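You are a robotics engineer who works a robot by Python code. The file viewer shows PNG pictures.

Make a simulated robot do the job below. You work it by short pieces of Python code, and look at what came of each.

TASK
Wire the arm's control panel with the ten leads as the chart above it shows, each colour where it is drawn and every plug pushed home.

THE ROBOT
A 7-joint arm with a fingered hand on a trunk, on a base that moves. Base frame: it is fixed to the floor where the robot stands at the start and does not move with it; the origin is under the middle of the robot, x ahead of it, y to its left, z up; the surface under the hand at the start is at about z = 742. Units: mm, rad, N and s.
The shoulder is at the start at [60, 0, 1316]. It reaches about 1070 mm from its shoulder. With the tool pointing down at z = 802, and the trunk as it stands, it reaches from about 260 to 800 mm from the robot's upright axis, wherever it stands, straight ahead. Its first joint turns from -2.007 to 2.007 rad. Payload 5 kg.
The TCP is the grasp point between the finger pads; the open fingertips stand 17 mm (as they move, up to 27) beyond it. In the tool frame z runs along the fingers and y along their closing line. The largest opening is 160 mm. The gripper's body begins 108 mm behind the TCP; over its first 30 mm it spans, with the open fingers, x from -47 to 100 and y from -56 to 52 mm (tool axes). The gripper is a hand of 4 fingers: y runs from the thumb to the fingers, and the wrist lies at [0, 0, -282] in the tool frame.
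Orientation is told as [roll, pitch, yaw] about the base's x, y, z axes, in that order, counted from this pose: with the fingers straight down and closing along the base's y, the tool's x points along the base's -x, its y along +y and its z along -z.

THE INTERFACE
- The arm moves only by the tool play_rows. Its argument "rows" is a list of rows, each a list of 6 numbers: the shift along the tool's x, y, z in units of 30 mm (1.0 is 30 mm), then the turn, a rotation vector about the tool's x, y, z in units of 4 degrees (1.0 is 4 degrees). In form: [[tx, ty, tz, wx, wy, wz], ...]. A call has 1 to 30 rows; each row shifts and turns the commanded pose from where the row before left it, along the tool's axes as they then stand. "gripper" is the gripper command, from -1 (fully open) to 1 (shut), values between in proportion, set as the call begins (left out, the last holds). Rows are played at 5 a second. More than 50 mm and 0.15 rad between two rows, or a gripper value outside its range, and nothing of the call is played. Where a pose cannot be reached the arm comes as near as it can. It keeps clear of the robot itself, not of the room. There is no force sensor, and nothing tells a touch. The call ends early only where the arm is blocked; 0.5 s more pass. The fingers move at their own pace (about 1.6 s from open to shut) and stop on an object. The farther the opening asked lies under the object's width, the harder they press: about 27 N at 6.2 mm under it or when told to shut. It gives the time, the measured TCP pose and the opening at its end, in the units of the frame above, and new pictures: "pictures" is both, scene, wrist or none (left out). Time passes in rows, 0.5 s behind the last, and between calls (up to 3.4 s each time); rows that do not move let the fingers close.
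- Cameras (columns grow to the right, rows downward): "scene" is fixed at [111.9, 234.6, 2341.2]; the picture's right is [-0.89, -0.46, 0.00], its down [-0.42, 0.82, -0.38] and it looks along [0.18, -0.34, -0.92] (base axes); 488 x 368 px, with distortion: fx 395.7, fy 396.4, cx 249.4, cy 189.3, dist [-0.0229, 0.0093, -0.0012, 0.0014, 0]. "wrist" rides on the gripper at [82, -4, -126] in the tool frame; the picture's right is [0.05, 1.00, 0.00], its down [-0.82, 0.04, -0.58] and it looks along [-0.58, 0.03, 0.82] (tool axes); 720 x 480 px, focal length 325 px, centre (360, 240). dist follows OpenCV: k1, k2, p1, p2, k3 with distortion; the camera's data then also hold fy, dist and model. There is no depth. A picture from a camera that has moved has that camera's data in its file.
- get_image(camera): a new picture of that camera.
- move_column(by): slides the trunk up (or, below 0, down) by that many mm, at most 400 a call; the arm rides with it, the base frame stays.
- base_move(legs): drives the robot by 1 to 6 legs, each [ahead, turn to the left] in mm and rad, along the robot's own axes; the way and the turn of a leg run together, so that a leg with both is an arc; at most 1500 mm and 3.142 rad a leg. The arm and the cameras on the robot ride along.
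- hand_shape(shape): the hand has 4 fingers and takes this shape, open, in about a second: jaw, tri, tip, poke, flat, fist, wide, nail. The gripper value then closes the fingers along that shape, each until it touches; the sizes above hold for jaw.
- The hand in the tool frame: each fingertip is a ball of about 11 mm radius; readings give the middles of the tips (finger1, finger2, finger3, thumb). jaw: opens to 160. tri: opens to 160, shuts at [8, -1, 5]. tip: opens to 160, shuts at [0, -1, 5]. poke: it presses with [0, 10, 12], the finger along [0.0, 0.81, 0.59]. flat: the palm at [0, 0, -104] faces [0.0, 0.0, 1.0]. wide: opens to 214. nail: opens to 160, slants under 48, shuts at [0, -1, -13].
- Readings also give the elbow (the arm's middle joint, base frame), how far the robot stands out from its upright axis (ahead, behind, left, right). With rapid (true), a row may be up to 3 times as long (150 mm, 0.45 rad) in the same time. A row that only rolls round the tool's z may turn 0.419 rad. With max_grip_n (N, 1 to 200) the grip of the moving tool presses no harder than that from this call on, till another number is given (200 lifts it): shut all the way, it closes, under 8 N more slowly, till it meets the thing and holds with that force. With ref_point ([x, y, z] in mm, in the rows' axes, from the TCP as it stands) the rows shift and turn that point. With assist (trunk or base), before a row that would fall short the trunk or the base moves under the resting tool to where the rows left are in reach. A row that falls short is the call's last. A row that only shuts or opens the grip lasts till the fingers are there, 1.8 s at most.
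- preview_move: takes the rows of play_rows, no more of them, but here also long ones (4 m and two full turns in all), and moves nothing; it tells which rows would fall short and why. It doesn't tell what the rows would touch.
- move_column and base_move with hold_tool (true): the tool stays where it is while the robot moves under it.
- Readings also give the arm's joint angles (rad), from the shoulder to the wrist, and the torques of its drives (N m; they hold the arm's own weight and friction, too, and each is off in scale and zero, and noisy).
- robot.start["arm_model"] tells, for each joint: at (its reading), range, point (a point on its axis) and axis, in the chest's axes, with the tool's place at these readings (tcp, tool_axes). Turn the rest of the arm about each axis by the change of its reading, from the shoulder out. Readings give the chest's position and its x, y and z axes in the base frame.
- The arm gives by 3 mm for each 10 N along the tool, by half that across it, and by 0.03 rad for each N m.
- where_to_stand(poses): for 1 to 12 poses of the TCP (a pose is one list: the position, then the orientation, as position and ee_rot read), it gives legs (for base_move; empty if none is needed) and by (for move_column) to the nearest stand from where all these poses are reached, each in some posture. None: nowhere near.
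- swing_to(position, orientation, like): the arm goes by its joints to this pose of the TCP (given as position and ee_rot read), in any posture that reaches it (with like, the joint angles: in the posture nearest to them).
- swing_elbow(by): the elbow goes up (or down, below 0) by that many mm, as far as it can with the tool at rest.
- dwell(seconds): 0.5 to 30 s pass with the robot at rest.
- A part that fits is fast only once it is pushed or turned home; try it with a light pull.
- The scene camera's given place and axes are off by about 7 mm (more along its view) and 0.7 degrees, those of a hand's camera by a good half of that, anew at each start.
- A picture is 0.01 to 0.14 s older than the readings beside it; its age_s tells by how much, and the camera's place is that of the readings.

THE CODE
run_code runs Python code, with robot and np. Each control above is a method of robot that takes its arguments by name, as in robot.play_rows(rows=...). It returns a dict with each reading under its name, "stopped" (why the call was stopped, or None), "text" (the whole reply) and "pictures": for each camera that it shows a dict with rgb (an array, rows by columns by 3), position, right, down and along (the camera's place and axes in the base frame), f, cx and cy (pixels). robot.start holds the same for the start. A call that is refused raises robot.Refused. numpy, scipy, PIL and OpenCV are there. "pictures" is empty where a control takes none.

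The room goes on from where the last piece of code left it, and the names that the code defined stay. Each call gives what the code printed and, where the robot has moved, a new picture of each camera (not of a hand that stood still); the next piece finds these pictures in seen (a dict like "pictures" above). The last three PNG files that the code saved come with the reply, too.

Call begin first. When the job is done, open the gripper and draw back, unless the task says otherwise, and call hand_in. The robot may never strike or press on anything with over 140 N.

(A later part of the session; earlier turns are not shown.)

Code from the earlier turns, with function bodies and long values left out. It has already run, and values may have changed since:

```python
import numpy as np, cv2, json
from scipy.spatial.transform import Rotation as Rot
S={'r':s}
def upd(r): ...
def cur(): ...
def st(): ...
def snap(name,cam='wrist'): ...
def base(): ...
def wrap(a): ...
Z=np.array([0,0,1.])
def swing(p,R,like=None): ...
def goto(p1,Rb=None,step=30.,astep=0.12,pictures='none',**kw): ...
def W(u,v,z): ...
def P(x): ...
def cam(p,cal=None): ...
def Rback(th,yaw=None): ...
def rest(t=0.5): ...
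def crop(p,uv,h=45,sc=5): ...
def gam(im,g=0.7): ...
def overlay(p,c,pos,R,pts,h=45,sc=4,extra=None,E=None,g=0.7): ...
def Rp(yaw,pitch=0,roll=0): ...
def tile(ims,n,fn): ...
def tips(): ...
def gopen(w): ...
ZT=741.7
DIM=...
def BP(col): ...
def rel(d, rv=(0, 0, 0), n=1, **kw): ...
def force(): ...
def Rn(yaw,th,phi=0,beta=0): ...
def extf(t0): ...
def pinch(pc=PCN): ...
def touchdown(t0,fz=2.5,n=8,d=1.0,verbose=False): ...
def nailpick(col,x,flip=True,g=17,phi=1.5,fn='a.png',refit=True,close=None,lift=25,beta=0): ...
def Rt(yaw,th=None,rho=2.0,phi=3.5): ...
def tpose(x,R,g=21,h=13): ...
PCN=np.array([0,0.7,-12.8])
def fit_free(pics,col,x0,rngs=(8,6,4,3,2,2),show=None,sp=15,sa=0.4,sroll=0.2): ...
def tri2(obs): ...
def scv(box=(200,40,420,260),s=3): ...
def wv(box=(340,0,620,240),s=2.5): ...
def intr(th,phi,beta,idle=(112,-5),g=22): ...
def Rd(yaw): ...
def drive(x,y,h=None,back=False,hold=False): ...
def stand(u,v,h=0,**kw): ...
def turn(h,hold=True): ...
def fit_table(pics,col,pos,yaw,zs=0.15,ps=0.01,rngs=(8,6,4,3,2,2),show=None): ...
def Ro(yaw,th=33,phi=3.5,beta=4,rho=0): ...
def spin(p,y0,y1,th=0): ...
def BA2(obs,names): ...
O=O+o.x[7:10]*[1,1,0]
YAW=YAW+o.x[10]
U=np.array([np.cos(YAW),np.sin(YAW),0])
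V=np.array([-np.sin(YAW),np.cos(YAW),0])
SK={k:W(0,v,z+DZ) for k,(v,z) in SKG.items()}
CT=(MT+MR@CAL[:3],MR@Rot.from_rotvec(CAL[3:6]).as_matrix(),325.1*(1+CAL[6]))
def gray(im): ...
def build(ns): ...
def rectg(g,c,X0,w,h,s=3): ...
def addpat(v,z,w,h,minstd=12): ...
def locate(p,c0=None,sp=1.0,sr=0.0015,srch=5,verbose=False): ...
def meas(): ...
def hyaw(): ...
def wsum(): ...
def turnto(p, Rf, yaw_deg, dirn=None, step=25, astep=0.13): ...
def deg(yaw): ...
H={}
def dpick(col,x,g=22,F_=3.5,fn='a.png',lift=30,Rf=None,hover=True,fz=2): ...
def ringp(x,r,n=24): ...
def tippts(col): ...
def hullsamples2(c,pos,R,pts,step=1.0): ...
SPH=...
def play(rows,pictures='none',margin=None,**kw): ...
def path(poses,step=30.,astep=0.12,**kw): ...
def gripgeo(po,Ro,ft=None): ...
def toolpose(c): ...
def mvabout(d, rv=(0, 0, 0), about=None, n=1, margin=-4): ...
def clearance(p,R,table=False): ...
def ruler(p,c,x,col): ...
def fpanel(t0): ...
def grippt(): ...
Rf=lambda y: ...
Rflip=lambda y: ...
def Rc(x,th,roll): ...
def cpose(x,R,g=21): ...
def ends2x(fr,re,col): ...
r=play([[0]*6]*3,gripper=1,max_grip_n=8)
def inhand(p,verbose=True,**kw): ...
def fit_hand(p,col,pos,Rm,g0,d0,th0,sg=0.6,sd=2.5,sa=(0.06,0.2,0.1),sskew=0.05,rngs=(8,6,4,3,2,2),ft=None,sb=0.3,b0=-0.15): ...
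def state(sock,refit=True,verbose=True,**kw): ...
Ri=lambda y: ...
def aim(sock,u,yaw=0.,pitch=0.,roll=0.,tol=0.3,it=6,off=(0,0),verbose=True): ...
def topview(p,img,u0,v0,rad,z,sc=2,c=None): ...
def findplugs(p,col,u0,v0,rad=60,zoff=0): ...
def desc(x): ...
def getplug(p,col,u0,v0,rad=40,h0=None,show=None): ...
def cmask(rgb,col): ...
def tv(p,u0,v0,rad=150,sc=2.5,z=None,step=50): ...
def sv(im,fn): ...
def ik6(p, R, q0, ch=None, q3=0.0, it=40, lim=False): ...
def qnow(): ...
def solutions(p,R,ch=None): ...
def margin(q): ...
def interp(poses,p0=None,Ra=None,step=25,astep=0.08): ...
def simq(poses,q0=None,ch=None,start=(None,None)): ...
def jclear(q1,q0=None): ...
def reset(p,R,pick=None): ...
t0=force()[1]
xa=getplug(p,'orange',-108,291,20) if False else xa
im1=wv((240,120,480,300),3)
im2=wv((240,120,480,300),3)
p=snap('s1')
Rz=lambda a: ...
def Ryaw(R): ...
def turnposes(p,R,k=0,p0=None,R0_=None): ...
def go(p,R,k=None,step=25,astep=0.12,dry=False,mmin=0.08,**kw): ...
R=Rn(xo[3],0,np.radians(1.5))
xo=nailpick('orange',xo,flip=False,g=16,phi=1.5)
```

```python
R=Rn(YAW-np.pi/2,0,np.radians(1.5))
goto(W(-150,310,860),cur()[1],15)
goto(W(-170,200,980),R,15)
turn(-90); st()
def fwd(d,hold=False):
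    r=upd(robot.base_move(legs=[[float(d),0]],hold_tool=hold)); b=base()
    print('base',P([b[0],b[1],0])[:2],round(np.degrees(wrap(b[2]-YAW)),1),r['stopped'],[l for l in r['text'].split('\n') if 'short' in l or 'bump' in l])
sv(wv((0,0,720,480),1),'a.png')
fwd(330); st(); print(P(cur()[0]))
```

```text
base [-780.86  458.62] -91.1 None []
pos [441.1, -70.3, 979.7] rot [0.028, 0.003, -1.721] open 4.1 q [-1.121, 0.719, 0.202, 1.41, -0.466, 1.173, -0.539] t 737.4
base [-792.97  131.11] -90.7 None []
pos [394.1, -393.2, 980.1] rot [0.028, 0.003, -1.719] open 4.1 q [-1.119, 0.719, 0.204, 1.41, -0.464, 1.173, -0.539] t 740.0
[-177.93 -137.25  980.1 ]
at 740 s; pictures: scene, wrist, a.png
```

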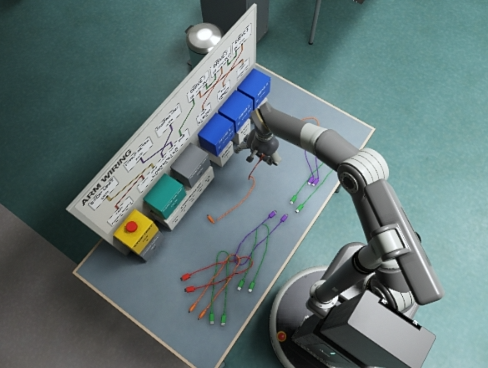

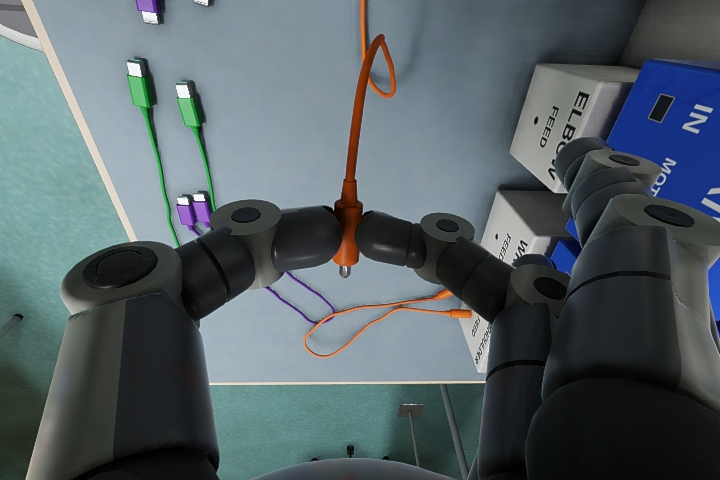

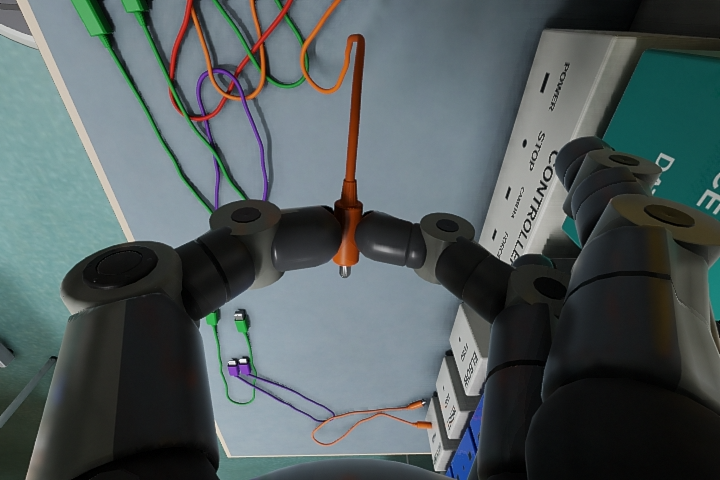

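```python
goto(W(-230,-350,930),R,15)
sv(scv((180,90,400,310),3),'b.png')
goto(W(-440,-240,860),R,15)
goto(W(-450,-260,800),R,10); rest(); p=snap('e0'); st()
sv(tv(p,-440,-230,120,4,z=ZT,step=20),'a.png')
```

```text
pos [108.0, -477.5, 798.4] rot [0.023, 0.001, -1.701] open 3.3 q [-0.668, 0.728, 0.161, 2.042, -0.365, 0.433, -0.668] t 750.4
at 750 s; pictures: scene, wrist, b.png, a.png
```

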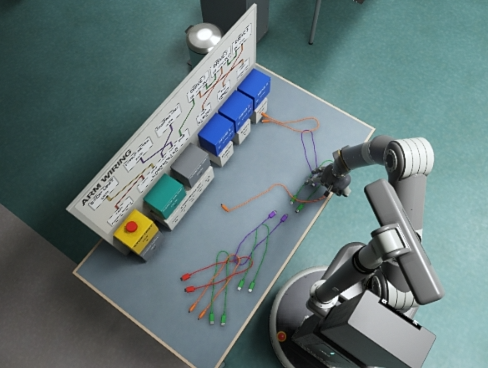

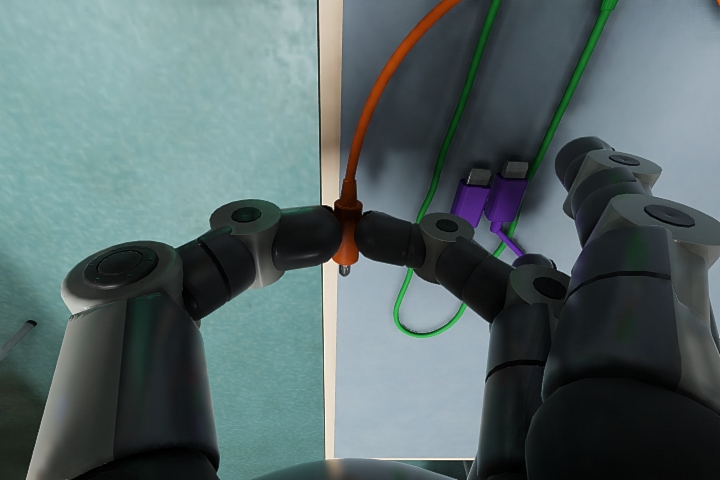

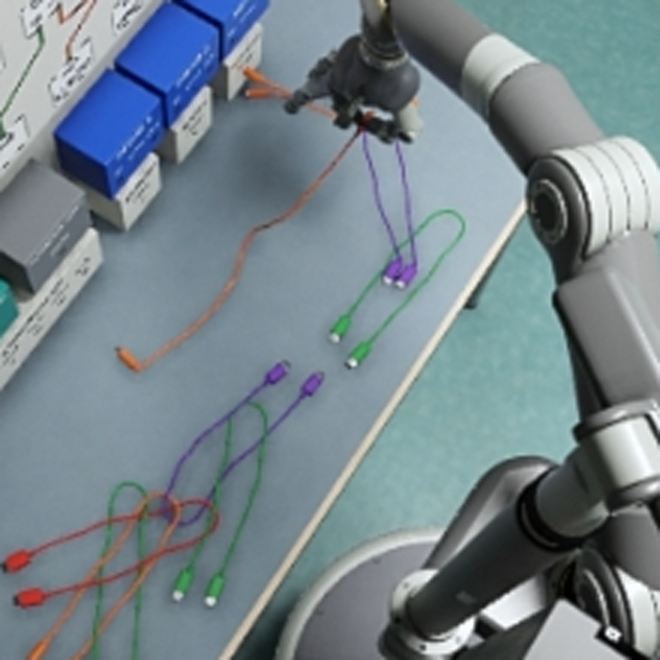

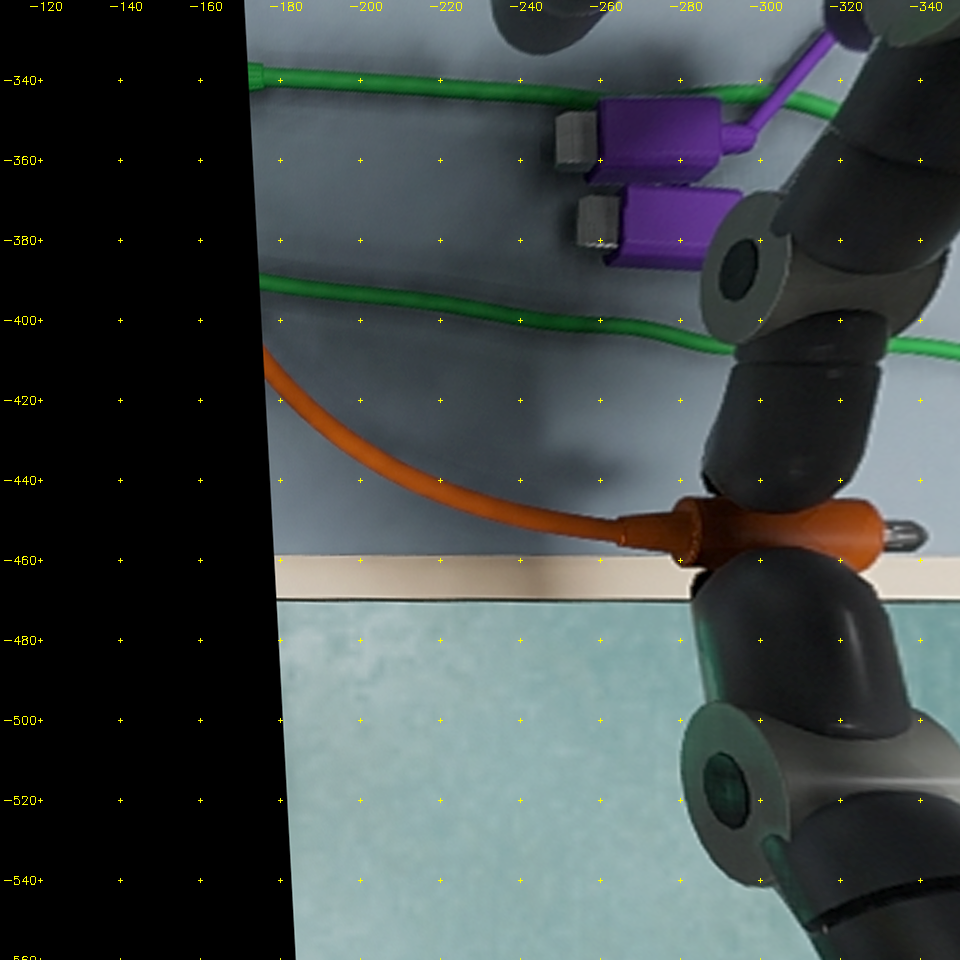

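```python
def nailplace(u,v,h,flip,phi=1.5,drag=0,hz=12.8,wd=12,up=45,step=10):
    # (u,v): where the pinch is to end; h: heading of the plug
    R=Rn(YAW+np.radians(h)+np.pi*flip,0,np.radians(phi)); a=np.cos(np.radians(h))*U+np.sin(np.radians(h))*V
    pe=W(u,v,ZT+hz)-R@PCN
    goto(pe-a*drag+Z*14,R,step); t0=force()[1]
    if drag: goto(pe-a*drag*.5+Z*3,R,6)
    goto(pe+Z*.5,R,4); print('tips',tips()[:,2]-ZT,extf(t0).round(1))
    i1=wv((240,120,480,300),2.5)
    play([[0]*6],gripper=gopen(wd-3)); play([[0]*6],gripper=gopen(wd+4)); play([[0]*6],gripper=gopen(wd+12))
    i2=wv((240,120,480,300),2.5)
    goto(cur()[0]+Z*up,R,10); rest(); p=snap('pl'); return p,[i1,i2]
p,ims=nailplace(-461,-275,-90,False,phi=7,drag=20)
tile(ims,2,'a.png'); xo=getplug(p,'orange',-461,-290,25); sv(tv(p,-450,-280,80,4,z=ZT,step=20),'b.png')
```

```text
tips [ 9.71 14.35  8.9  12.15] [0.6 3.6 3.5]
plug orange P [-475.2  -287.25  747.7 ] yaw -116.3 pitch,roll [-0.01  0.  ] bias -0.5 n 77 med 0.11
at 758 s; pictures: scene, wrist, a.png, b.png
```

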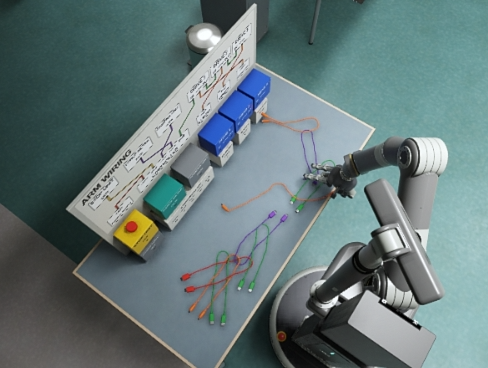

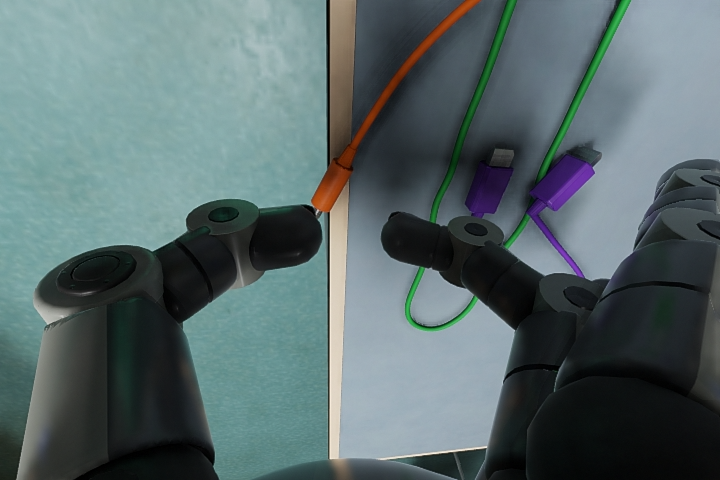

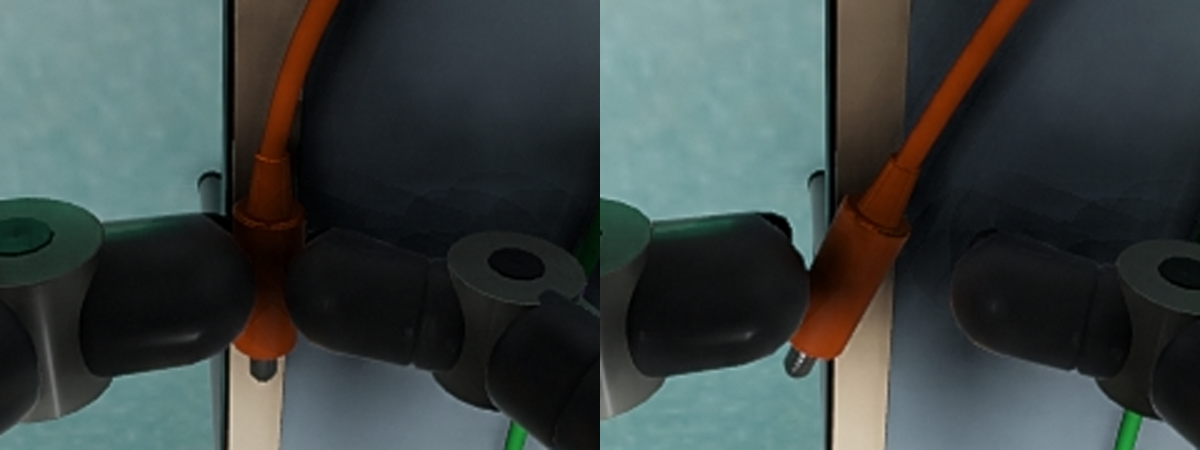

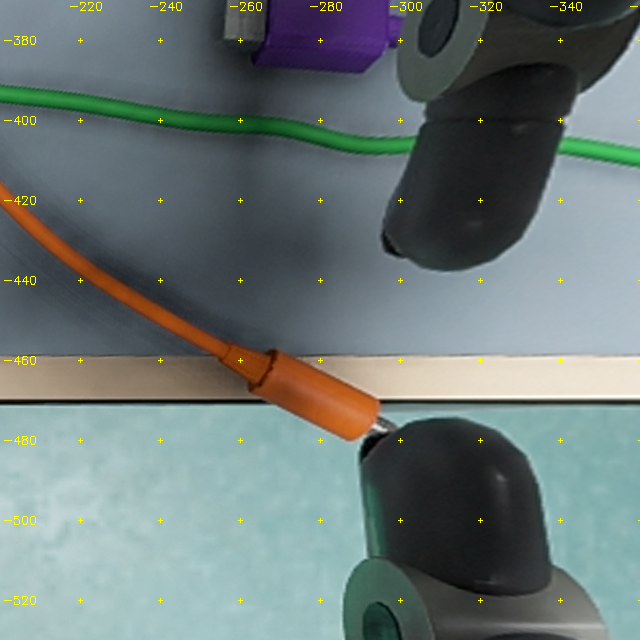

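```python
goto(cur()[0]+Z*70,cur()[1])
upd(robot.hand_shape(shape='tip')); play([[0]*6]*3,gripper=gopen(26),max_grip_n=3)
R=Rc(xo,64,25); pg=cpose(xo,R,22)
st(); go(W(-400,-300,930),R,dry=True)
print(np.round(solutions(pg,R),2))
```

```text
pos [95.3, -492.4, 854.6] rot [0.119, -0.004, -1.703] open 26.3 q [-0.464, 0.59, 0.3, 2.117, -0.321, 0.44, -0.794] t 764.3
0 150 {'q': array([-1.32,  0.81,  0.01,  1.96, -1.76,  1.41, -1.91]), 'margin': np.float64(0.49), 'q6min': np.float64(0.52), 'err': np.float64(0.0)}
-1 -210 {'q': array([-1.32,  0.81,  0.  ,  1.96,  4.53,  1.4 , -1.91]), 'margin': np.float64(-1.67), 'q6min': np.float64(0.47), 'err': np.float64(0.001)}
[[-1.37  1.22  0.    1.93 -1.85  1.34 -1.49]
 [-1.37  1.22  0.    1.93  2.05 -1.34  2.4 ]]
at 764 s; pictures: scene, wrist
```

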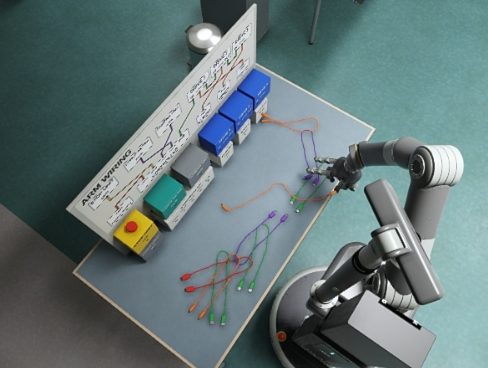

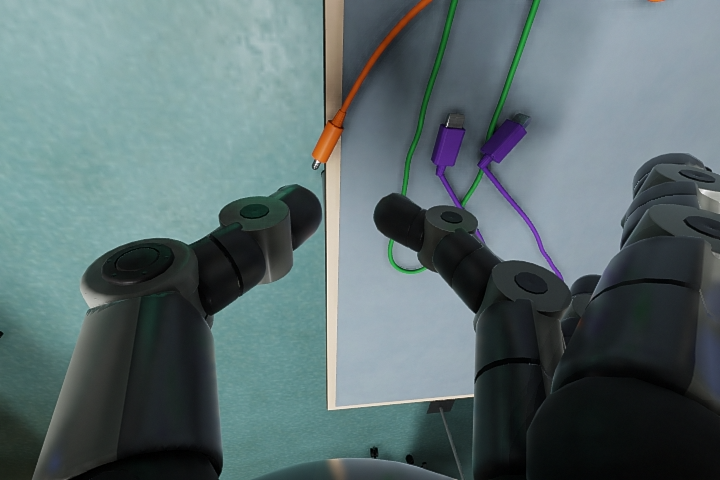

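```python
goto(W(-450,-300,1000),cur()[1])
def reset(p,R,sgn=1,cmin=40):
    sol=solutions(p,R); q=[s for s in sol if s[5]*sgn>0 and margin(s)>0.05][0]
    c=jclear(q); print('to',q.round(2),'clear',c)
    if c[0]<cmin: raise RuntimeError('swing too near')
    swing(p,R,q); st()
reset(W(-450,-300,960),R,-1)
print(simq([(pg+Z*30,R),(pg,R),(pg+Z*100,R)]+turnposes(W(-150,-140,850),Ri(YAW),0,pg+Z*100,R)[0]+[(W(-30,-140,790),Ri(YAW))]))
```

```text
to [-1.3   0.69  0.    2.13  2.13 -1.38  2.07] clear (np.float64(148.0), array([-450., -331.,  939.]), array([-258., -283., 1002.]))
pos [102.3, -519.6, 959.9] rot [-0.757, 0.951, 0.263] open 25.7 q [-1.306, 0.689, -0.014, 2.133, 2.129, -1.368, 2.065] t 772.3
{'q': array([-1.22,  1.21, -0.  ,  1.61, -0.1 , -0.99,  1.93]), 'margin': np.float64(0.28), 'q6min': np.float64(0.99), 'err': np.float64(0.001)}
at 772 s; pictures: scene, wrist
```

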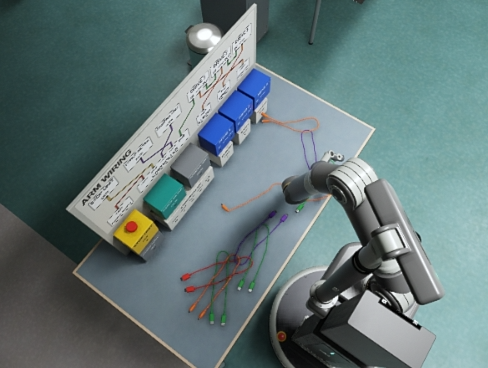

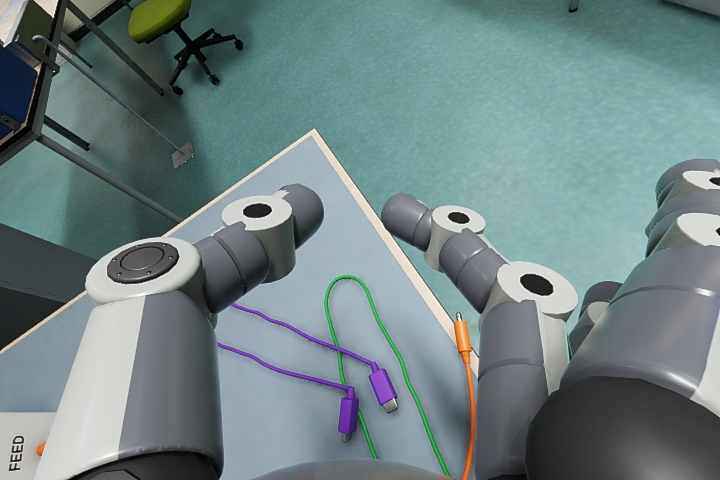

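```python
goto(pg+Z*32-3*U,R,20); rest(); p=snap('e1'); st()
xo2=fit_table([p],'orange',xo[:3],xo[3],rngs=(8,6,4,3,2),show='a.png')
sv(tv(p,-460,-290,60,6,z=ZT,step=10),'b.png')
print(clearance(pg,R,True))
```

```text
pos [91.8, -479.7, 780.9] rot [-0.76, 0.951, 0.262] open 25.7 q [-1.4, 1.134, -0.03, 1.993, 2.063, -1.311, 2.375] t 775.2
plug orange P [-474.56 -285.26  747.7 ] yaw -116.3 pitch,roll [-0.02  0.  ] bias -0.36 n 74 med 0.06
(np.float64(-5.337123732931445), np.int64(18), np.int64(13))
at 775 s; pictures: scene, wrist, a.png, b.png
```

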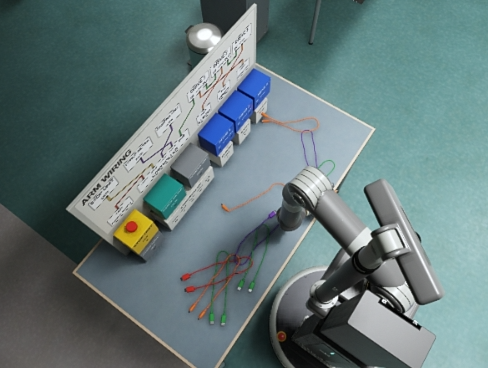

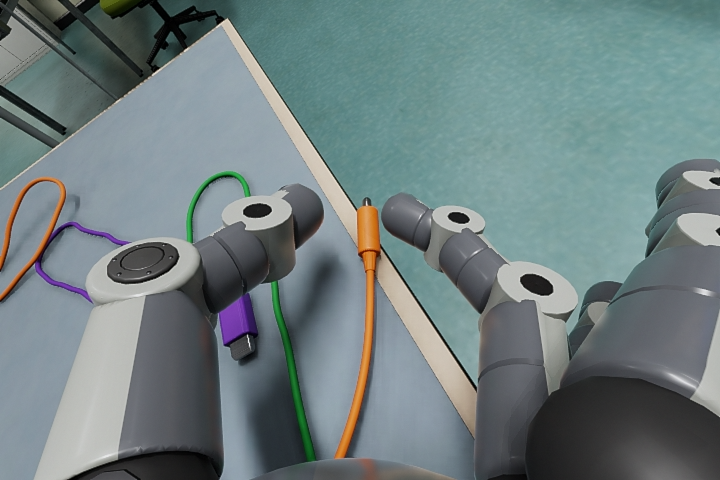

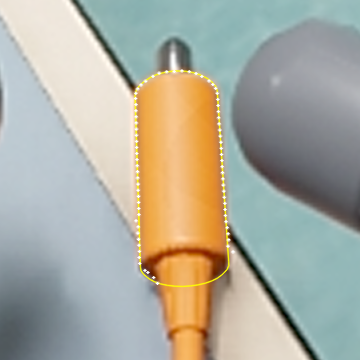

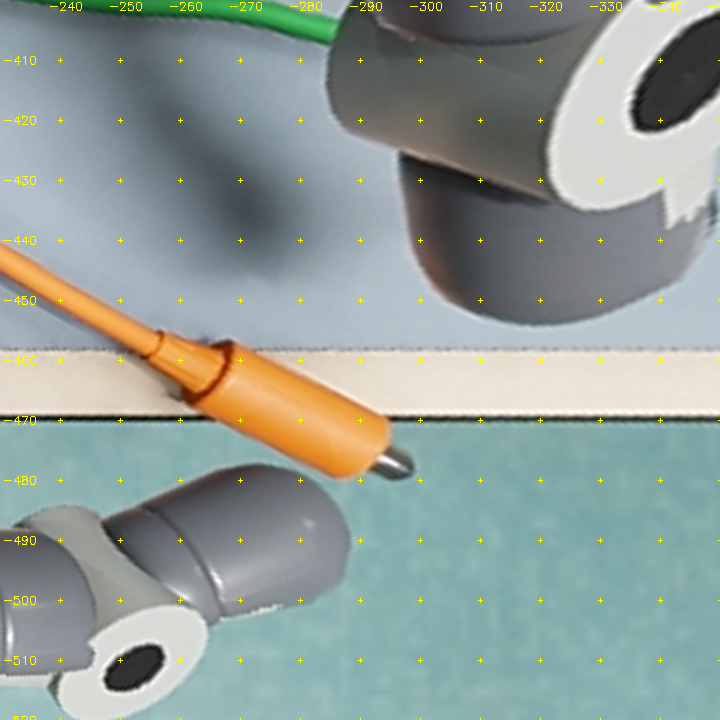

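```python
def sethand(col,x,p=None,g=22,d=0,roll=0):
    c=cam(snap('sh')) if p is None else cam(p)
    H.update(col=col,hp=CT[0]+CT[1]@c[1].T@(x[:3]-c[0]),hR=CT[1]@c[1].T@Rp(x[3],x[4],roll),g=g,d=d,sg=1.5,sd=1.5)
R=Rc(xo2,64,26); pg=cpose(xo2,R,22.5)-1.8*U
goto(pg+Z*12-U*1,R,10); t0=force()[1]; goto(pg+Z*4,R,4); goto(pg,R,2); rest(); p=snap('e2'); print(tips()[:,2]-ZT,extf(t0).round(1))
ims=[overlay(p,cam(p),xo2[:3],Rp(*xo2[3:6]),BP('orange'),h=60)]
sethand('orange',xo2,p,22.5,0,np.radians(26))
play([[0]*6],gripper=gopen(17),max_grip_n=3); ims.append(gam(crop(snap('e3'),(355,205),60,4)))
r=play([[0]*6]*3,gripper=1,max_grip_n=3); ims.append(gam(crop(snap('e3'),(355,205),60,4))); print(r['opening'],r['fingertips'],extf(t0).round(1))
tile(ims,3,'a.png')
```

```text
!! short 3.8 0.045 None []
pos [92.1, -479.7, 757.4] rot [-0.708, 0.933, 0.321] open 25.7 q [-1.388, 1.176, -0.024, 1.972, 2.016, -1.269, 2.377] t 777.0
Traceback (most recent call last):
  File "code113", line 5, in <module>
    goto(pg+Z*12-U*1,R,10); t0=force()[1]; goto(pg+Z*4,R,4); goto(pg,R,2); rest(); p=snap('e2'); print(tips()[:,2]-ZT,extf(t0).round(1))
                                           ~~~~^^^^^^^^^^^^
  File "code15", line 8, in goto
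    print('!! short',round(e,1),round(a,3),r['stopped'], [l for l in r['text'].split('\n') if 'short' in l or 'block' in l]); st(); raise RuntimeError('short')
                                                                                                                                    ^^^^^^^^^^^^^^^^^^^^^^^^^^^
RuntimeError: short
at 777 s; pictures: scene, wrist
```

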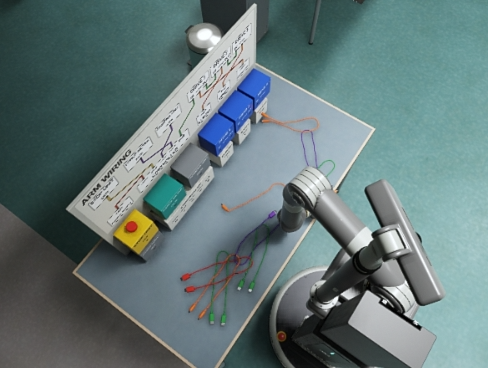

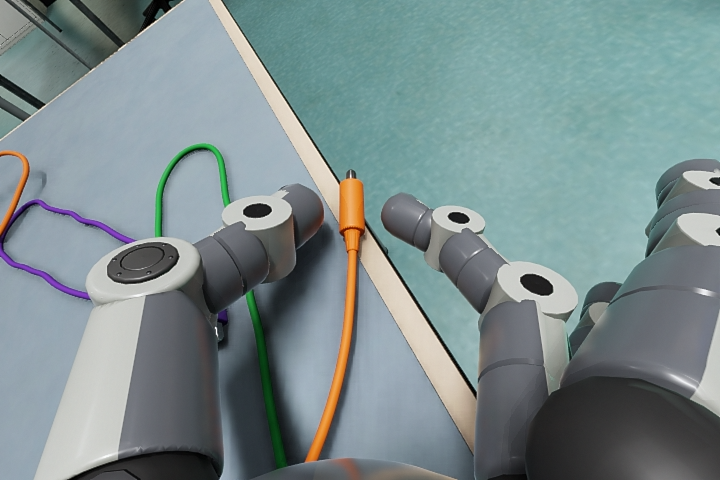

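```python
print(extf(t0).round(1)); p_,R_=cur()
def tclear(p,R):
    SP=SPH[:18].copy(); ft=np.array(S['r']['fingertips']); SP[9,:3]=ft[0];SP[10,:3]=ft[2];SP[9:13,3]=11
    C=p+SP[:,:3]@R.T-O; C=np.c_[C@U,C@V,C[:,2]]; ob=np.array([[-470,240],[-667,625],[700,ZT]])
    return (np.linalg.norm(np.maximum(np.maximum(ob[:,0]-C,C-ob[:,1]),0),axis=1)-SP[:,3]).round()
print(tclear(p_,R_))
rel(Z*20,n=2)
for th in (64,58,52,46):
  for dy in (0,8):
    x=xo2.copy(); x[3]+=np.radians(dy); R=Rc(x,th,24); pg=cpose(xo2,R,22.5)-1.8*U; print(th,dy,tclear(pg,R)[[2,6,7,10,12,14,16,17]])
```

```text
[-4.5  1.1 12.5]
[119. 100.  31.  50.  72.  81.  57.  10.  58.  96.  65.  78.  46.  58.  19.  44.  26.  20.]
64 0 [20. 47. -0. 65. 46. 16. 18. 16.]
64 8 [20. 50. -0. 75. 52. 29. 18. 24.]
58 0 [32. 56. 11. 65. 45. 19. 20. 19.]
58 8 [32. 60. 11. 75. 52. 32. 20. 27.]
52 0 [43. 65. 22. 65. 45. 22. 22. 23.]
52 8 [43. 69. 22. 76. 52. 35. 22. 31.]
46 0 [54. 73. 32. 66. 45. 25. 23. 26.]
46 8 [54. 77. 33. 78. 52. 39. 23. 34.]
at 778 s; pictures: scene, wrist
```

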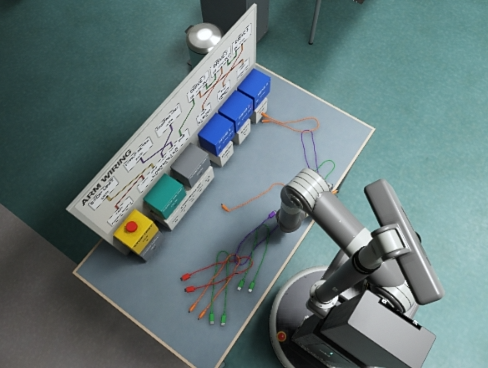

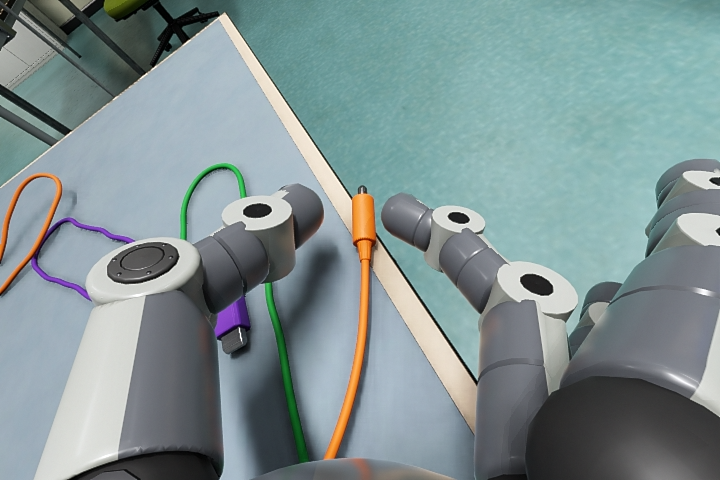

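```python
SPH[7,3]=29; SPH[6,3]=29
x=xo2.copy(); x[3]+=np.radians(2); R=Rc(x,54,24); pg=cpose(xo2,R,23.5)-1.8*U
goto(pg+Z*25-U*2,R,10); rest(); p=snap('e1'); xo3=fit_table([p],'orange',xo[:3],xo[3],rngs=(8,6,4,3,2))
pg=cpose(xo3,R,23.5)-2.0*U
goto(pg+Z*12-U*1,R,10); t0=force()[1]; goto(pg+Z*4,R,4); print(extf(t0).round(1)); goto(pg,R,2); rest(); p=snap('e2'); print(tips()[:,2]-ZT,extf(t0).round(1))
ims=[overlay(p,cam(p),xo3[:3],Rp(*xo3[3:6]),BP('orange'),h=60)]
sethand('orange',xo3,p,23.5,0,np.radians(24))
play([[0]*6],gripper=gopen(17),max_grip_n=3); ims.append(gam(crop(snap('e3'),(355,205),60,4)))
r=play([[0]*6]*3,gripper=1,max_grip_n=3); ims.append(gam(crop(snap('e3'),(355,205),60,4))); print(r['opening'],r['fingertips'],extf(t0).round(1))
tile(ims,3,'a.png')
```

```text
plug orange P [-475.19 -286.75  747.7 ] yaw -116.7 pitch,roll [-0.01 -0.  ] bias -0.2 n 78 med 0.09
[ 0.1 -0.3  0.3]
[ -5.07  -2.08 -50.19  16.84] [0.2 0.5 1.9]
7.6 [[30.5, 112.1, -5.4], [0.2, 14.9, 5.8], [-29.3, 111.8, -3.8], [0.6, -17.3, 4.4]] [-1.   0.6  1.1]
at 785 s; pictures: scene, wrist, a.png
```

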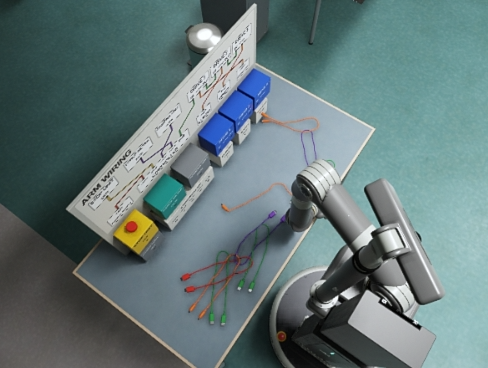

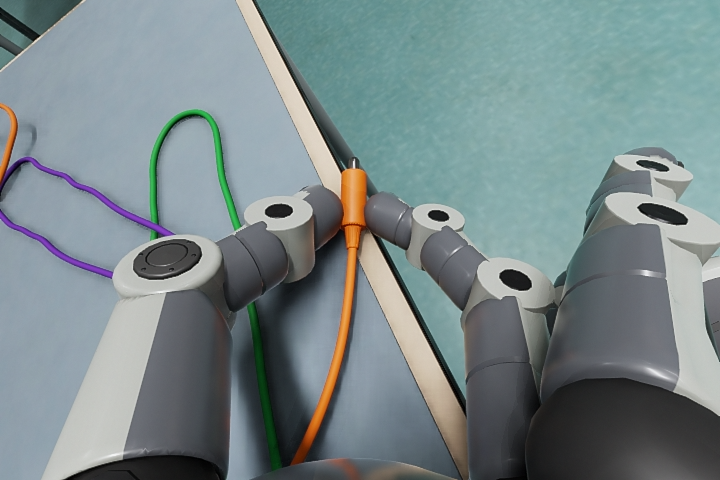

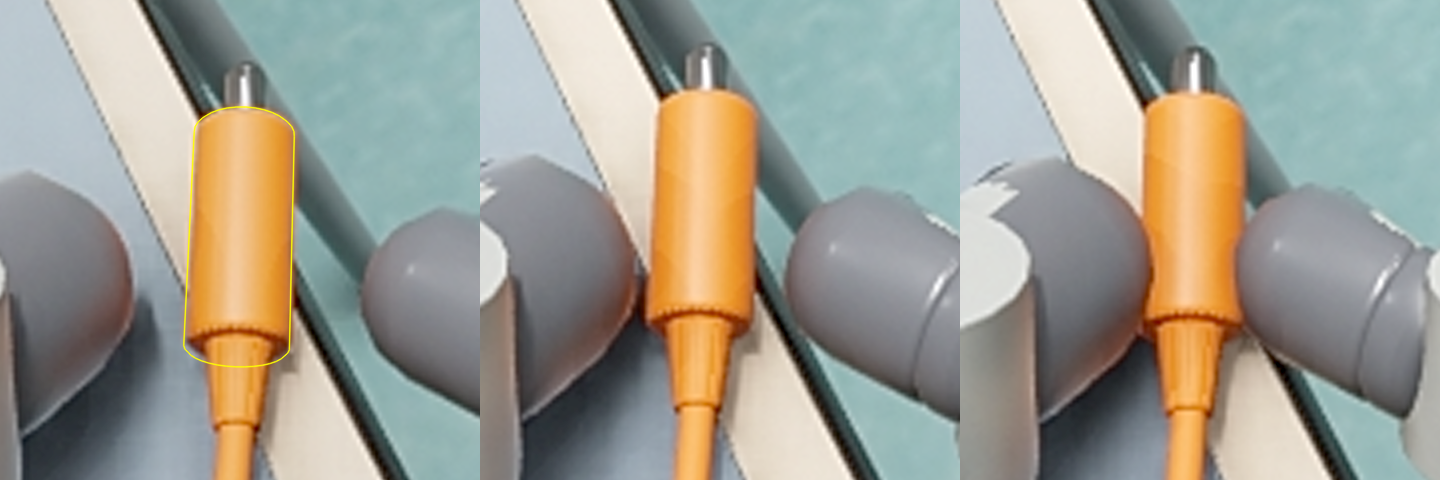

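```python
rel(Z*6-U*3,n=2); play([[0]*6]*2,gripper=1,max_grip_n=8); rel(Z*30-U*3,n=3); rest(); p=snap('h0')
print(S['r']['opening'],S['r']['fingertips'])
im=inhand(p,sg=3,sd=2); sv(im,'a.png')
def Rhand(yaw=0.,pitch=0.,roll=0.):   # hand orientation that gives the plug this orientation (panel, deg)
    return Rp(YAW+np.radians(yaw),np.radians(pitch),np.radians(roll))@H['hR'].T
def phand(sock,u,R,off=(0,0)):
    L=DIM[H['col']][4]; return SK[sock]+U*u+V*off[0]+Z*off[1]-R@(H['hp']+L*H['hR'][:,0])
for roll in (0,-10,-20,-30):
    R=Rhand(roll=roll); pe=phand('elb',9.5,R); print(roll,clearance(pe,R),P(pe+R@[30,95,4]))
```

```text
6.6 [[30.2, 110.5, -3.6], [0.2, 14.9, 5.8], [-30.1, 107.2, -2.0], [1.0, -15.5, 4.1]]
   in hand: g 21.6 d 1.0 th 55.3 skew -0.6 y -0.9 [121, 73, -0.24, 0.14]
0 (np.float64(1.579651929524994), np.int64(9), np.int64(3)) [  -6.28 -235.03  817.27]
-10 (np.float64(1.5796519295249318), np.int64(9), np.int64(3)) [  -6.28 -228.46  833.32]
-20 (np.float64(2.907316419037558), np.int64(9), np.int64(3)) [  -6.28 -219.2   847.99]
-30 (np.float64(4.010783315025645), np.int64(9), np.int64(9)) [  -6.28 -207.53  860.83]
at 787 s; pictures: scene, wrist, a.png
```

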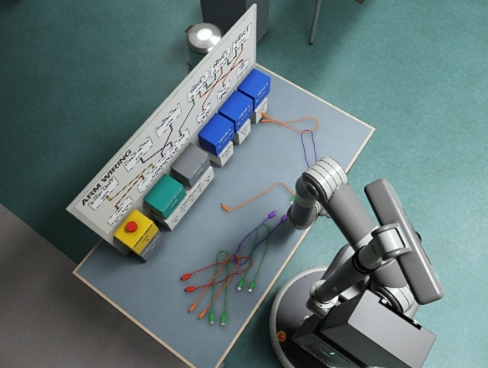

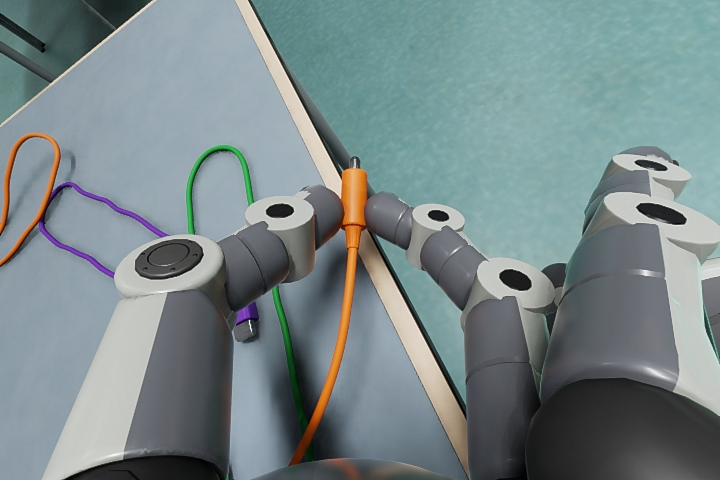

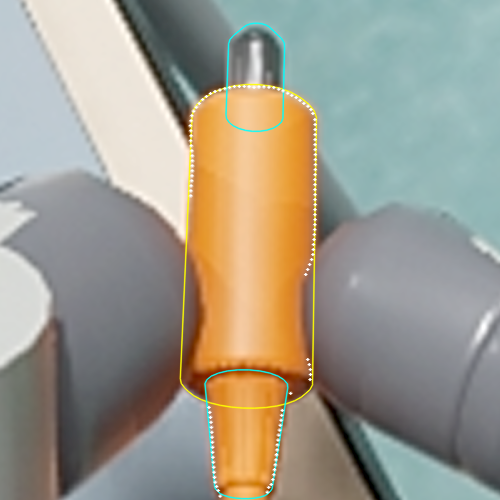

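```python
rel(Z*70+U*20,n=4)
R=Rhand(roll=-26)
go(W(-230,-170,870),R,step=15,astep=0.08); rest(); inhand(snap('h1'))
R=Rhand(roll=-26)
path([(phand('elb',-60,R)+Z*15,R),(phand('elb',-25,R),R)],step=12); rest(); st()
im=aim('elb',-6,roll=-26); sv(im,'a.png')
```

```text
in hand: g 21.4 d 1.2 th 56.5 skew -2.6 y -0.8 [119, 70, -0.35, 0.12]
pos [509.8, -410.8, 790.4] rot [0.784, 0.839, -2.685] open 6.9 q [-1.367, 1.134, -0.033, 1.737, 0.363, -0.939, 1.251] t 799.9
tip [-26.02  -0.13  -1.  ] roll,up,left [-26.2  -0.9  -0.5] idle -35.4 k 20 | g 21.4 d 1.3 th 57.3 skew -2.5 y -1.0 [118, 69, -0.25, 0.13]
tip [-5.38 -0.99 -0.13] roll,up,left [-26.2  -1.8  -1. ] idle -14.8 k 20 | g 21.4 d 1.1 th 58.4 skew -2.5 y -1.1 [117, 69, -0.21, 0.1]
tip [-5.91  0.76 -0.22] roll,up,left [-26.3   0.4  -0.1] idle -16.9 k 19 | g 21.5 d 1.1 th 58.2 skew -2.5 y -1.0 [116, 69, -0.28, 0.07]
tip [-6.16  0.17  0.05] roll,up,left [-26.3   0.7   0. ] idle -17.2 k 20 | g 21.4 d 1.1 th 57.9 skew -2.5 y -1.0 [117, 69, -0.28, 0.06]
at 802 s; pictures: scene, wrist, a.png
```

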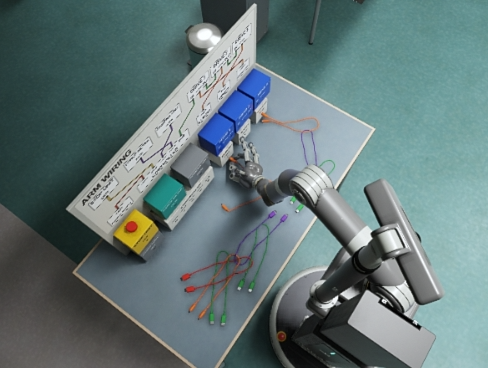

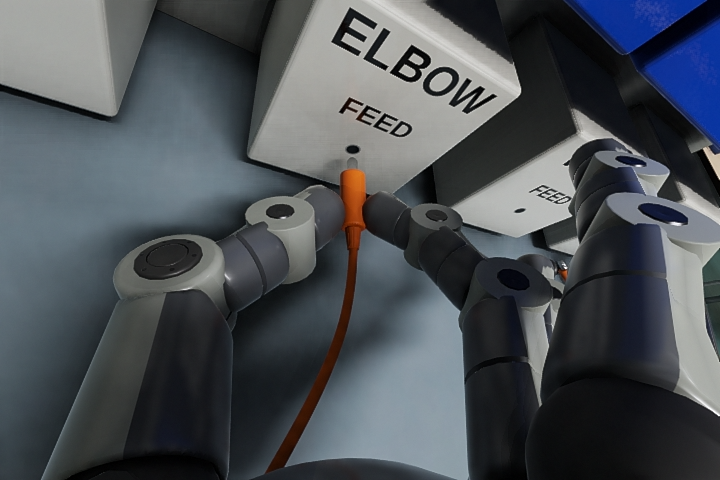

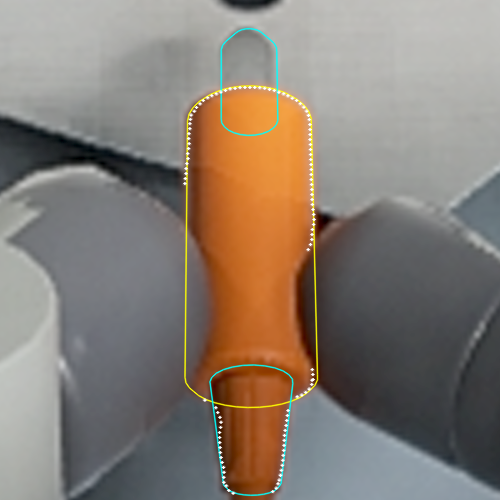

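```python
def depth(sock):
    # depth of the tip, taking the plug's front to lie on the socket's axis
    L=DIM[H['col']][4]; fr=H['tip']-L*H['Rw'][:,0]; d=fr-H['c'][0]; d/=np.linalg.norm(d); e=fr-SK[sock]
    dl=np.array([d@V,d[2]]); s=-(np.array([e@V,e[2]])@dl)/(dl@dl); return (e+s*d)@U+L
def line(sock,f,tag=''): print(tag,'dep %.1f'%depth(sock),'e',H['e'].round(1),'ang',H['ang'].round(1),'idle %.0f'%H['idle'],'F',f,'|',H['txt'][:44],H['fit']['med'])
def enter(sock,to=3.0,fmax=7,n=12,step=1.2):
    ims=[]; H['t0']=(force()[1]+(rest(),force()[1])[1])/2
    for i in range(n):
        e=H['e']; lat=-0.6*e[1:]*(np.abs(e[1:])>0.25) if e[0]<-0.5 else np.zeros(2)
        mvabout([2.0 if e[0]<-4 else step,*lat],margin=-3); ims.append(state(sock,verbose=False)); f=fpanel(H['t0']); line(sock,f)
        if depth(sock)>to or f[0]<-fmax: break
    tile(ims[-8:],4,'a.png'); return depth(sock)
def press(sock,grip=18,fmax=24,n=14,step=1.3,gmin=16,kc=0.6):
    L=DIM[H['col']][4]; ims=[]
    play([[0]*6]*2,gripper=1,max_grip_n=grip,margin=-3); state(sock,verbose=False); f=fpanel(H['t0']); line(sock,f,'grip')
    for i in range(n):
        a=np.radians(H['ang']); lat=np.clip(kc*27*np.array([a[2],a[1]]),-.7,.7)*(np.abs(H['ang'][[2,1]])>[0.6,1.2])
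        mvabout([step if f[0]>-fmax+3 else 0.3,*lat],margin=-6); ims.append(state(sock,verbose=False)); f=fpanel(H['t0']); line(sock,f)
        if depth(sock)>L-1.3 or f[0]<-fmax or H['g']<gmin: break
    tile(ims[-8:],4,'b.png'); return depth(sock)
def rest_(): return rest()
d=enter('elb')
```

```text
 dep -4.2 e [-4.4 -0.4  0.6] ang [-26.3   0.6  -0. ] idle -15 F [-0.6  1.   0.5] | g 21.4 d 1.2 th 58.0 skew -2.5 y -1.0 [119,  0.08
 dep -2.2 e [-1.9 -0.4 -0.2] ang [-26.3   0.5   0. ] idle -13 F [ 0.8 -0.5 -1.4] | g 21.5 d 1.2 th 58.0 skew -2.6 y -1.0 [118,  0.06
 dep -1.0 e [-1.1  0.1  0.2] ang [-26.3   1.2  -0.1] idle -12 F [ 1.1 -0.7 -0.5] | g 21.4 d 1.0 th 57.4 skew -2.1 y -1.0 [118,  0.14
 dep -0.8 e [-1.   0.2  0.6] ang [-26.3   2.1   0.2] idle -12 F [ 0.4 -0.3 -0.3] | g 21.4 d 1.1 th 56.5 skew -2.0 y -1.0 [119,  0.12
 dep 0.2 e [0.  0.2 0.6] ang [-26.3   2.7   0.6] idle -11 F [-1.8 -0.6 -0.6] | g 21.3 d 1.1 th 55.9 skew -2.1 y -1.0 [120,  0.16
 dep 1.1 e [0.9 0.2 0.5] ang [-26.3   1.7   0.2] idle -10 F [-3.8  0.6  0.8] | g 21.1 d 1.1 th 56.9 skew -2.2 y -1.0 [118,  0.15
 dep 1.6 e [1.6 0.  0.3] ang [-26.3   1.8   0.5] idle -9 F [-4.4 -0.2 -0.5] | g 21.1 d 1.1 th 56.6 skew -2.4 y -1.0 [121,  0.13
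 dep 2.0 e [1.9 0.2 0.5] ang [-26.3   2.3   0.4] idle -9 F [-4.7 -0.7 -0.6] | g 20.9 d 1.2 th 56.2 skew -2.1 y -0.9 [120,  0.14
 dep 2.4 e [2.3 0.2 0.6] ang [-26.3   3.    0.6] idle -8 F [-7.7  0.   1.1] | g 20.8 d 1.3 th 55.5 skew -2.0 y -0.9 [121,  0.12
at 807 s; pictures: scene, wrist, a.png
```

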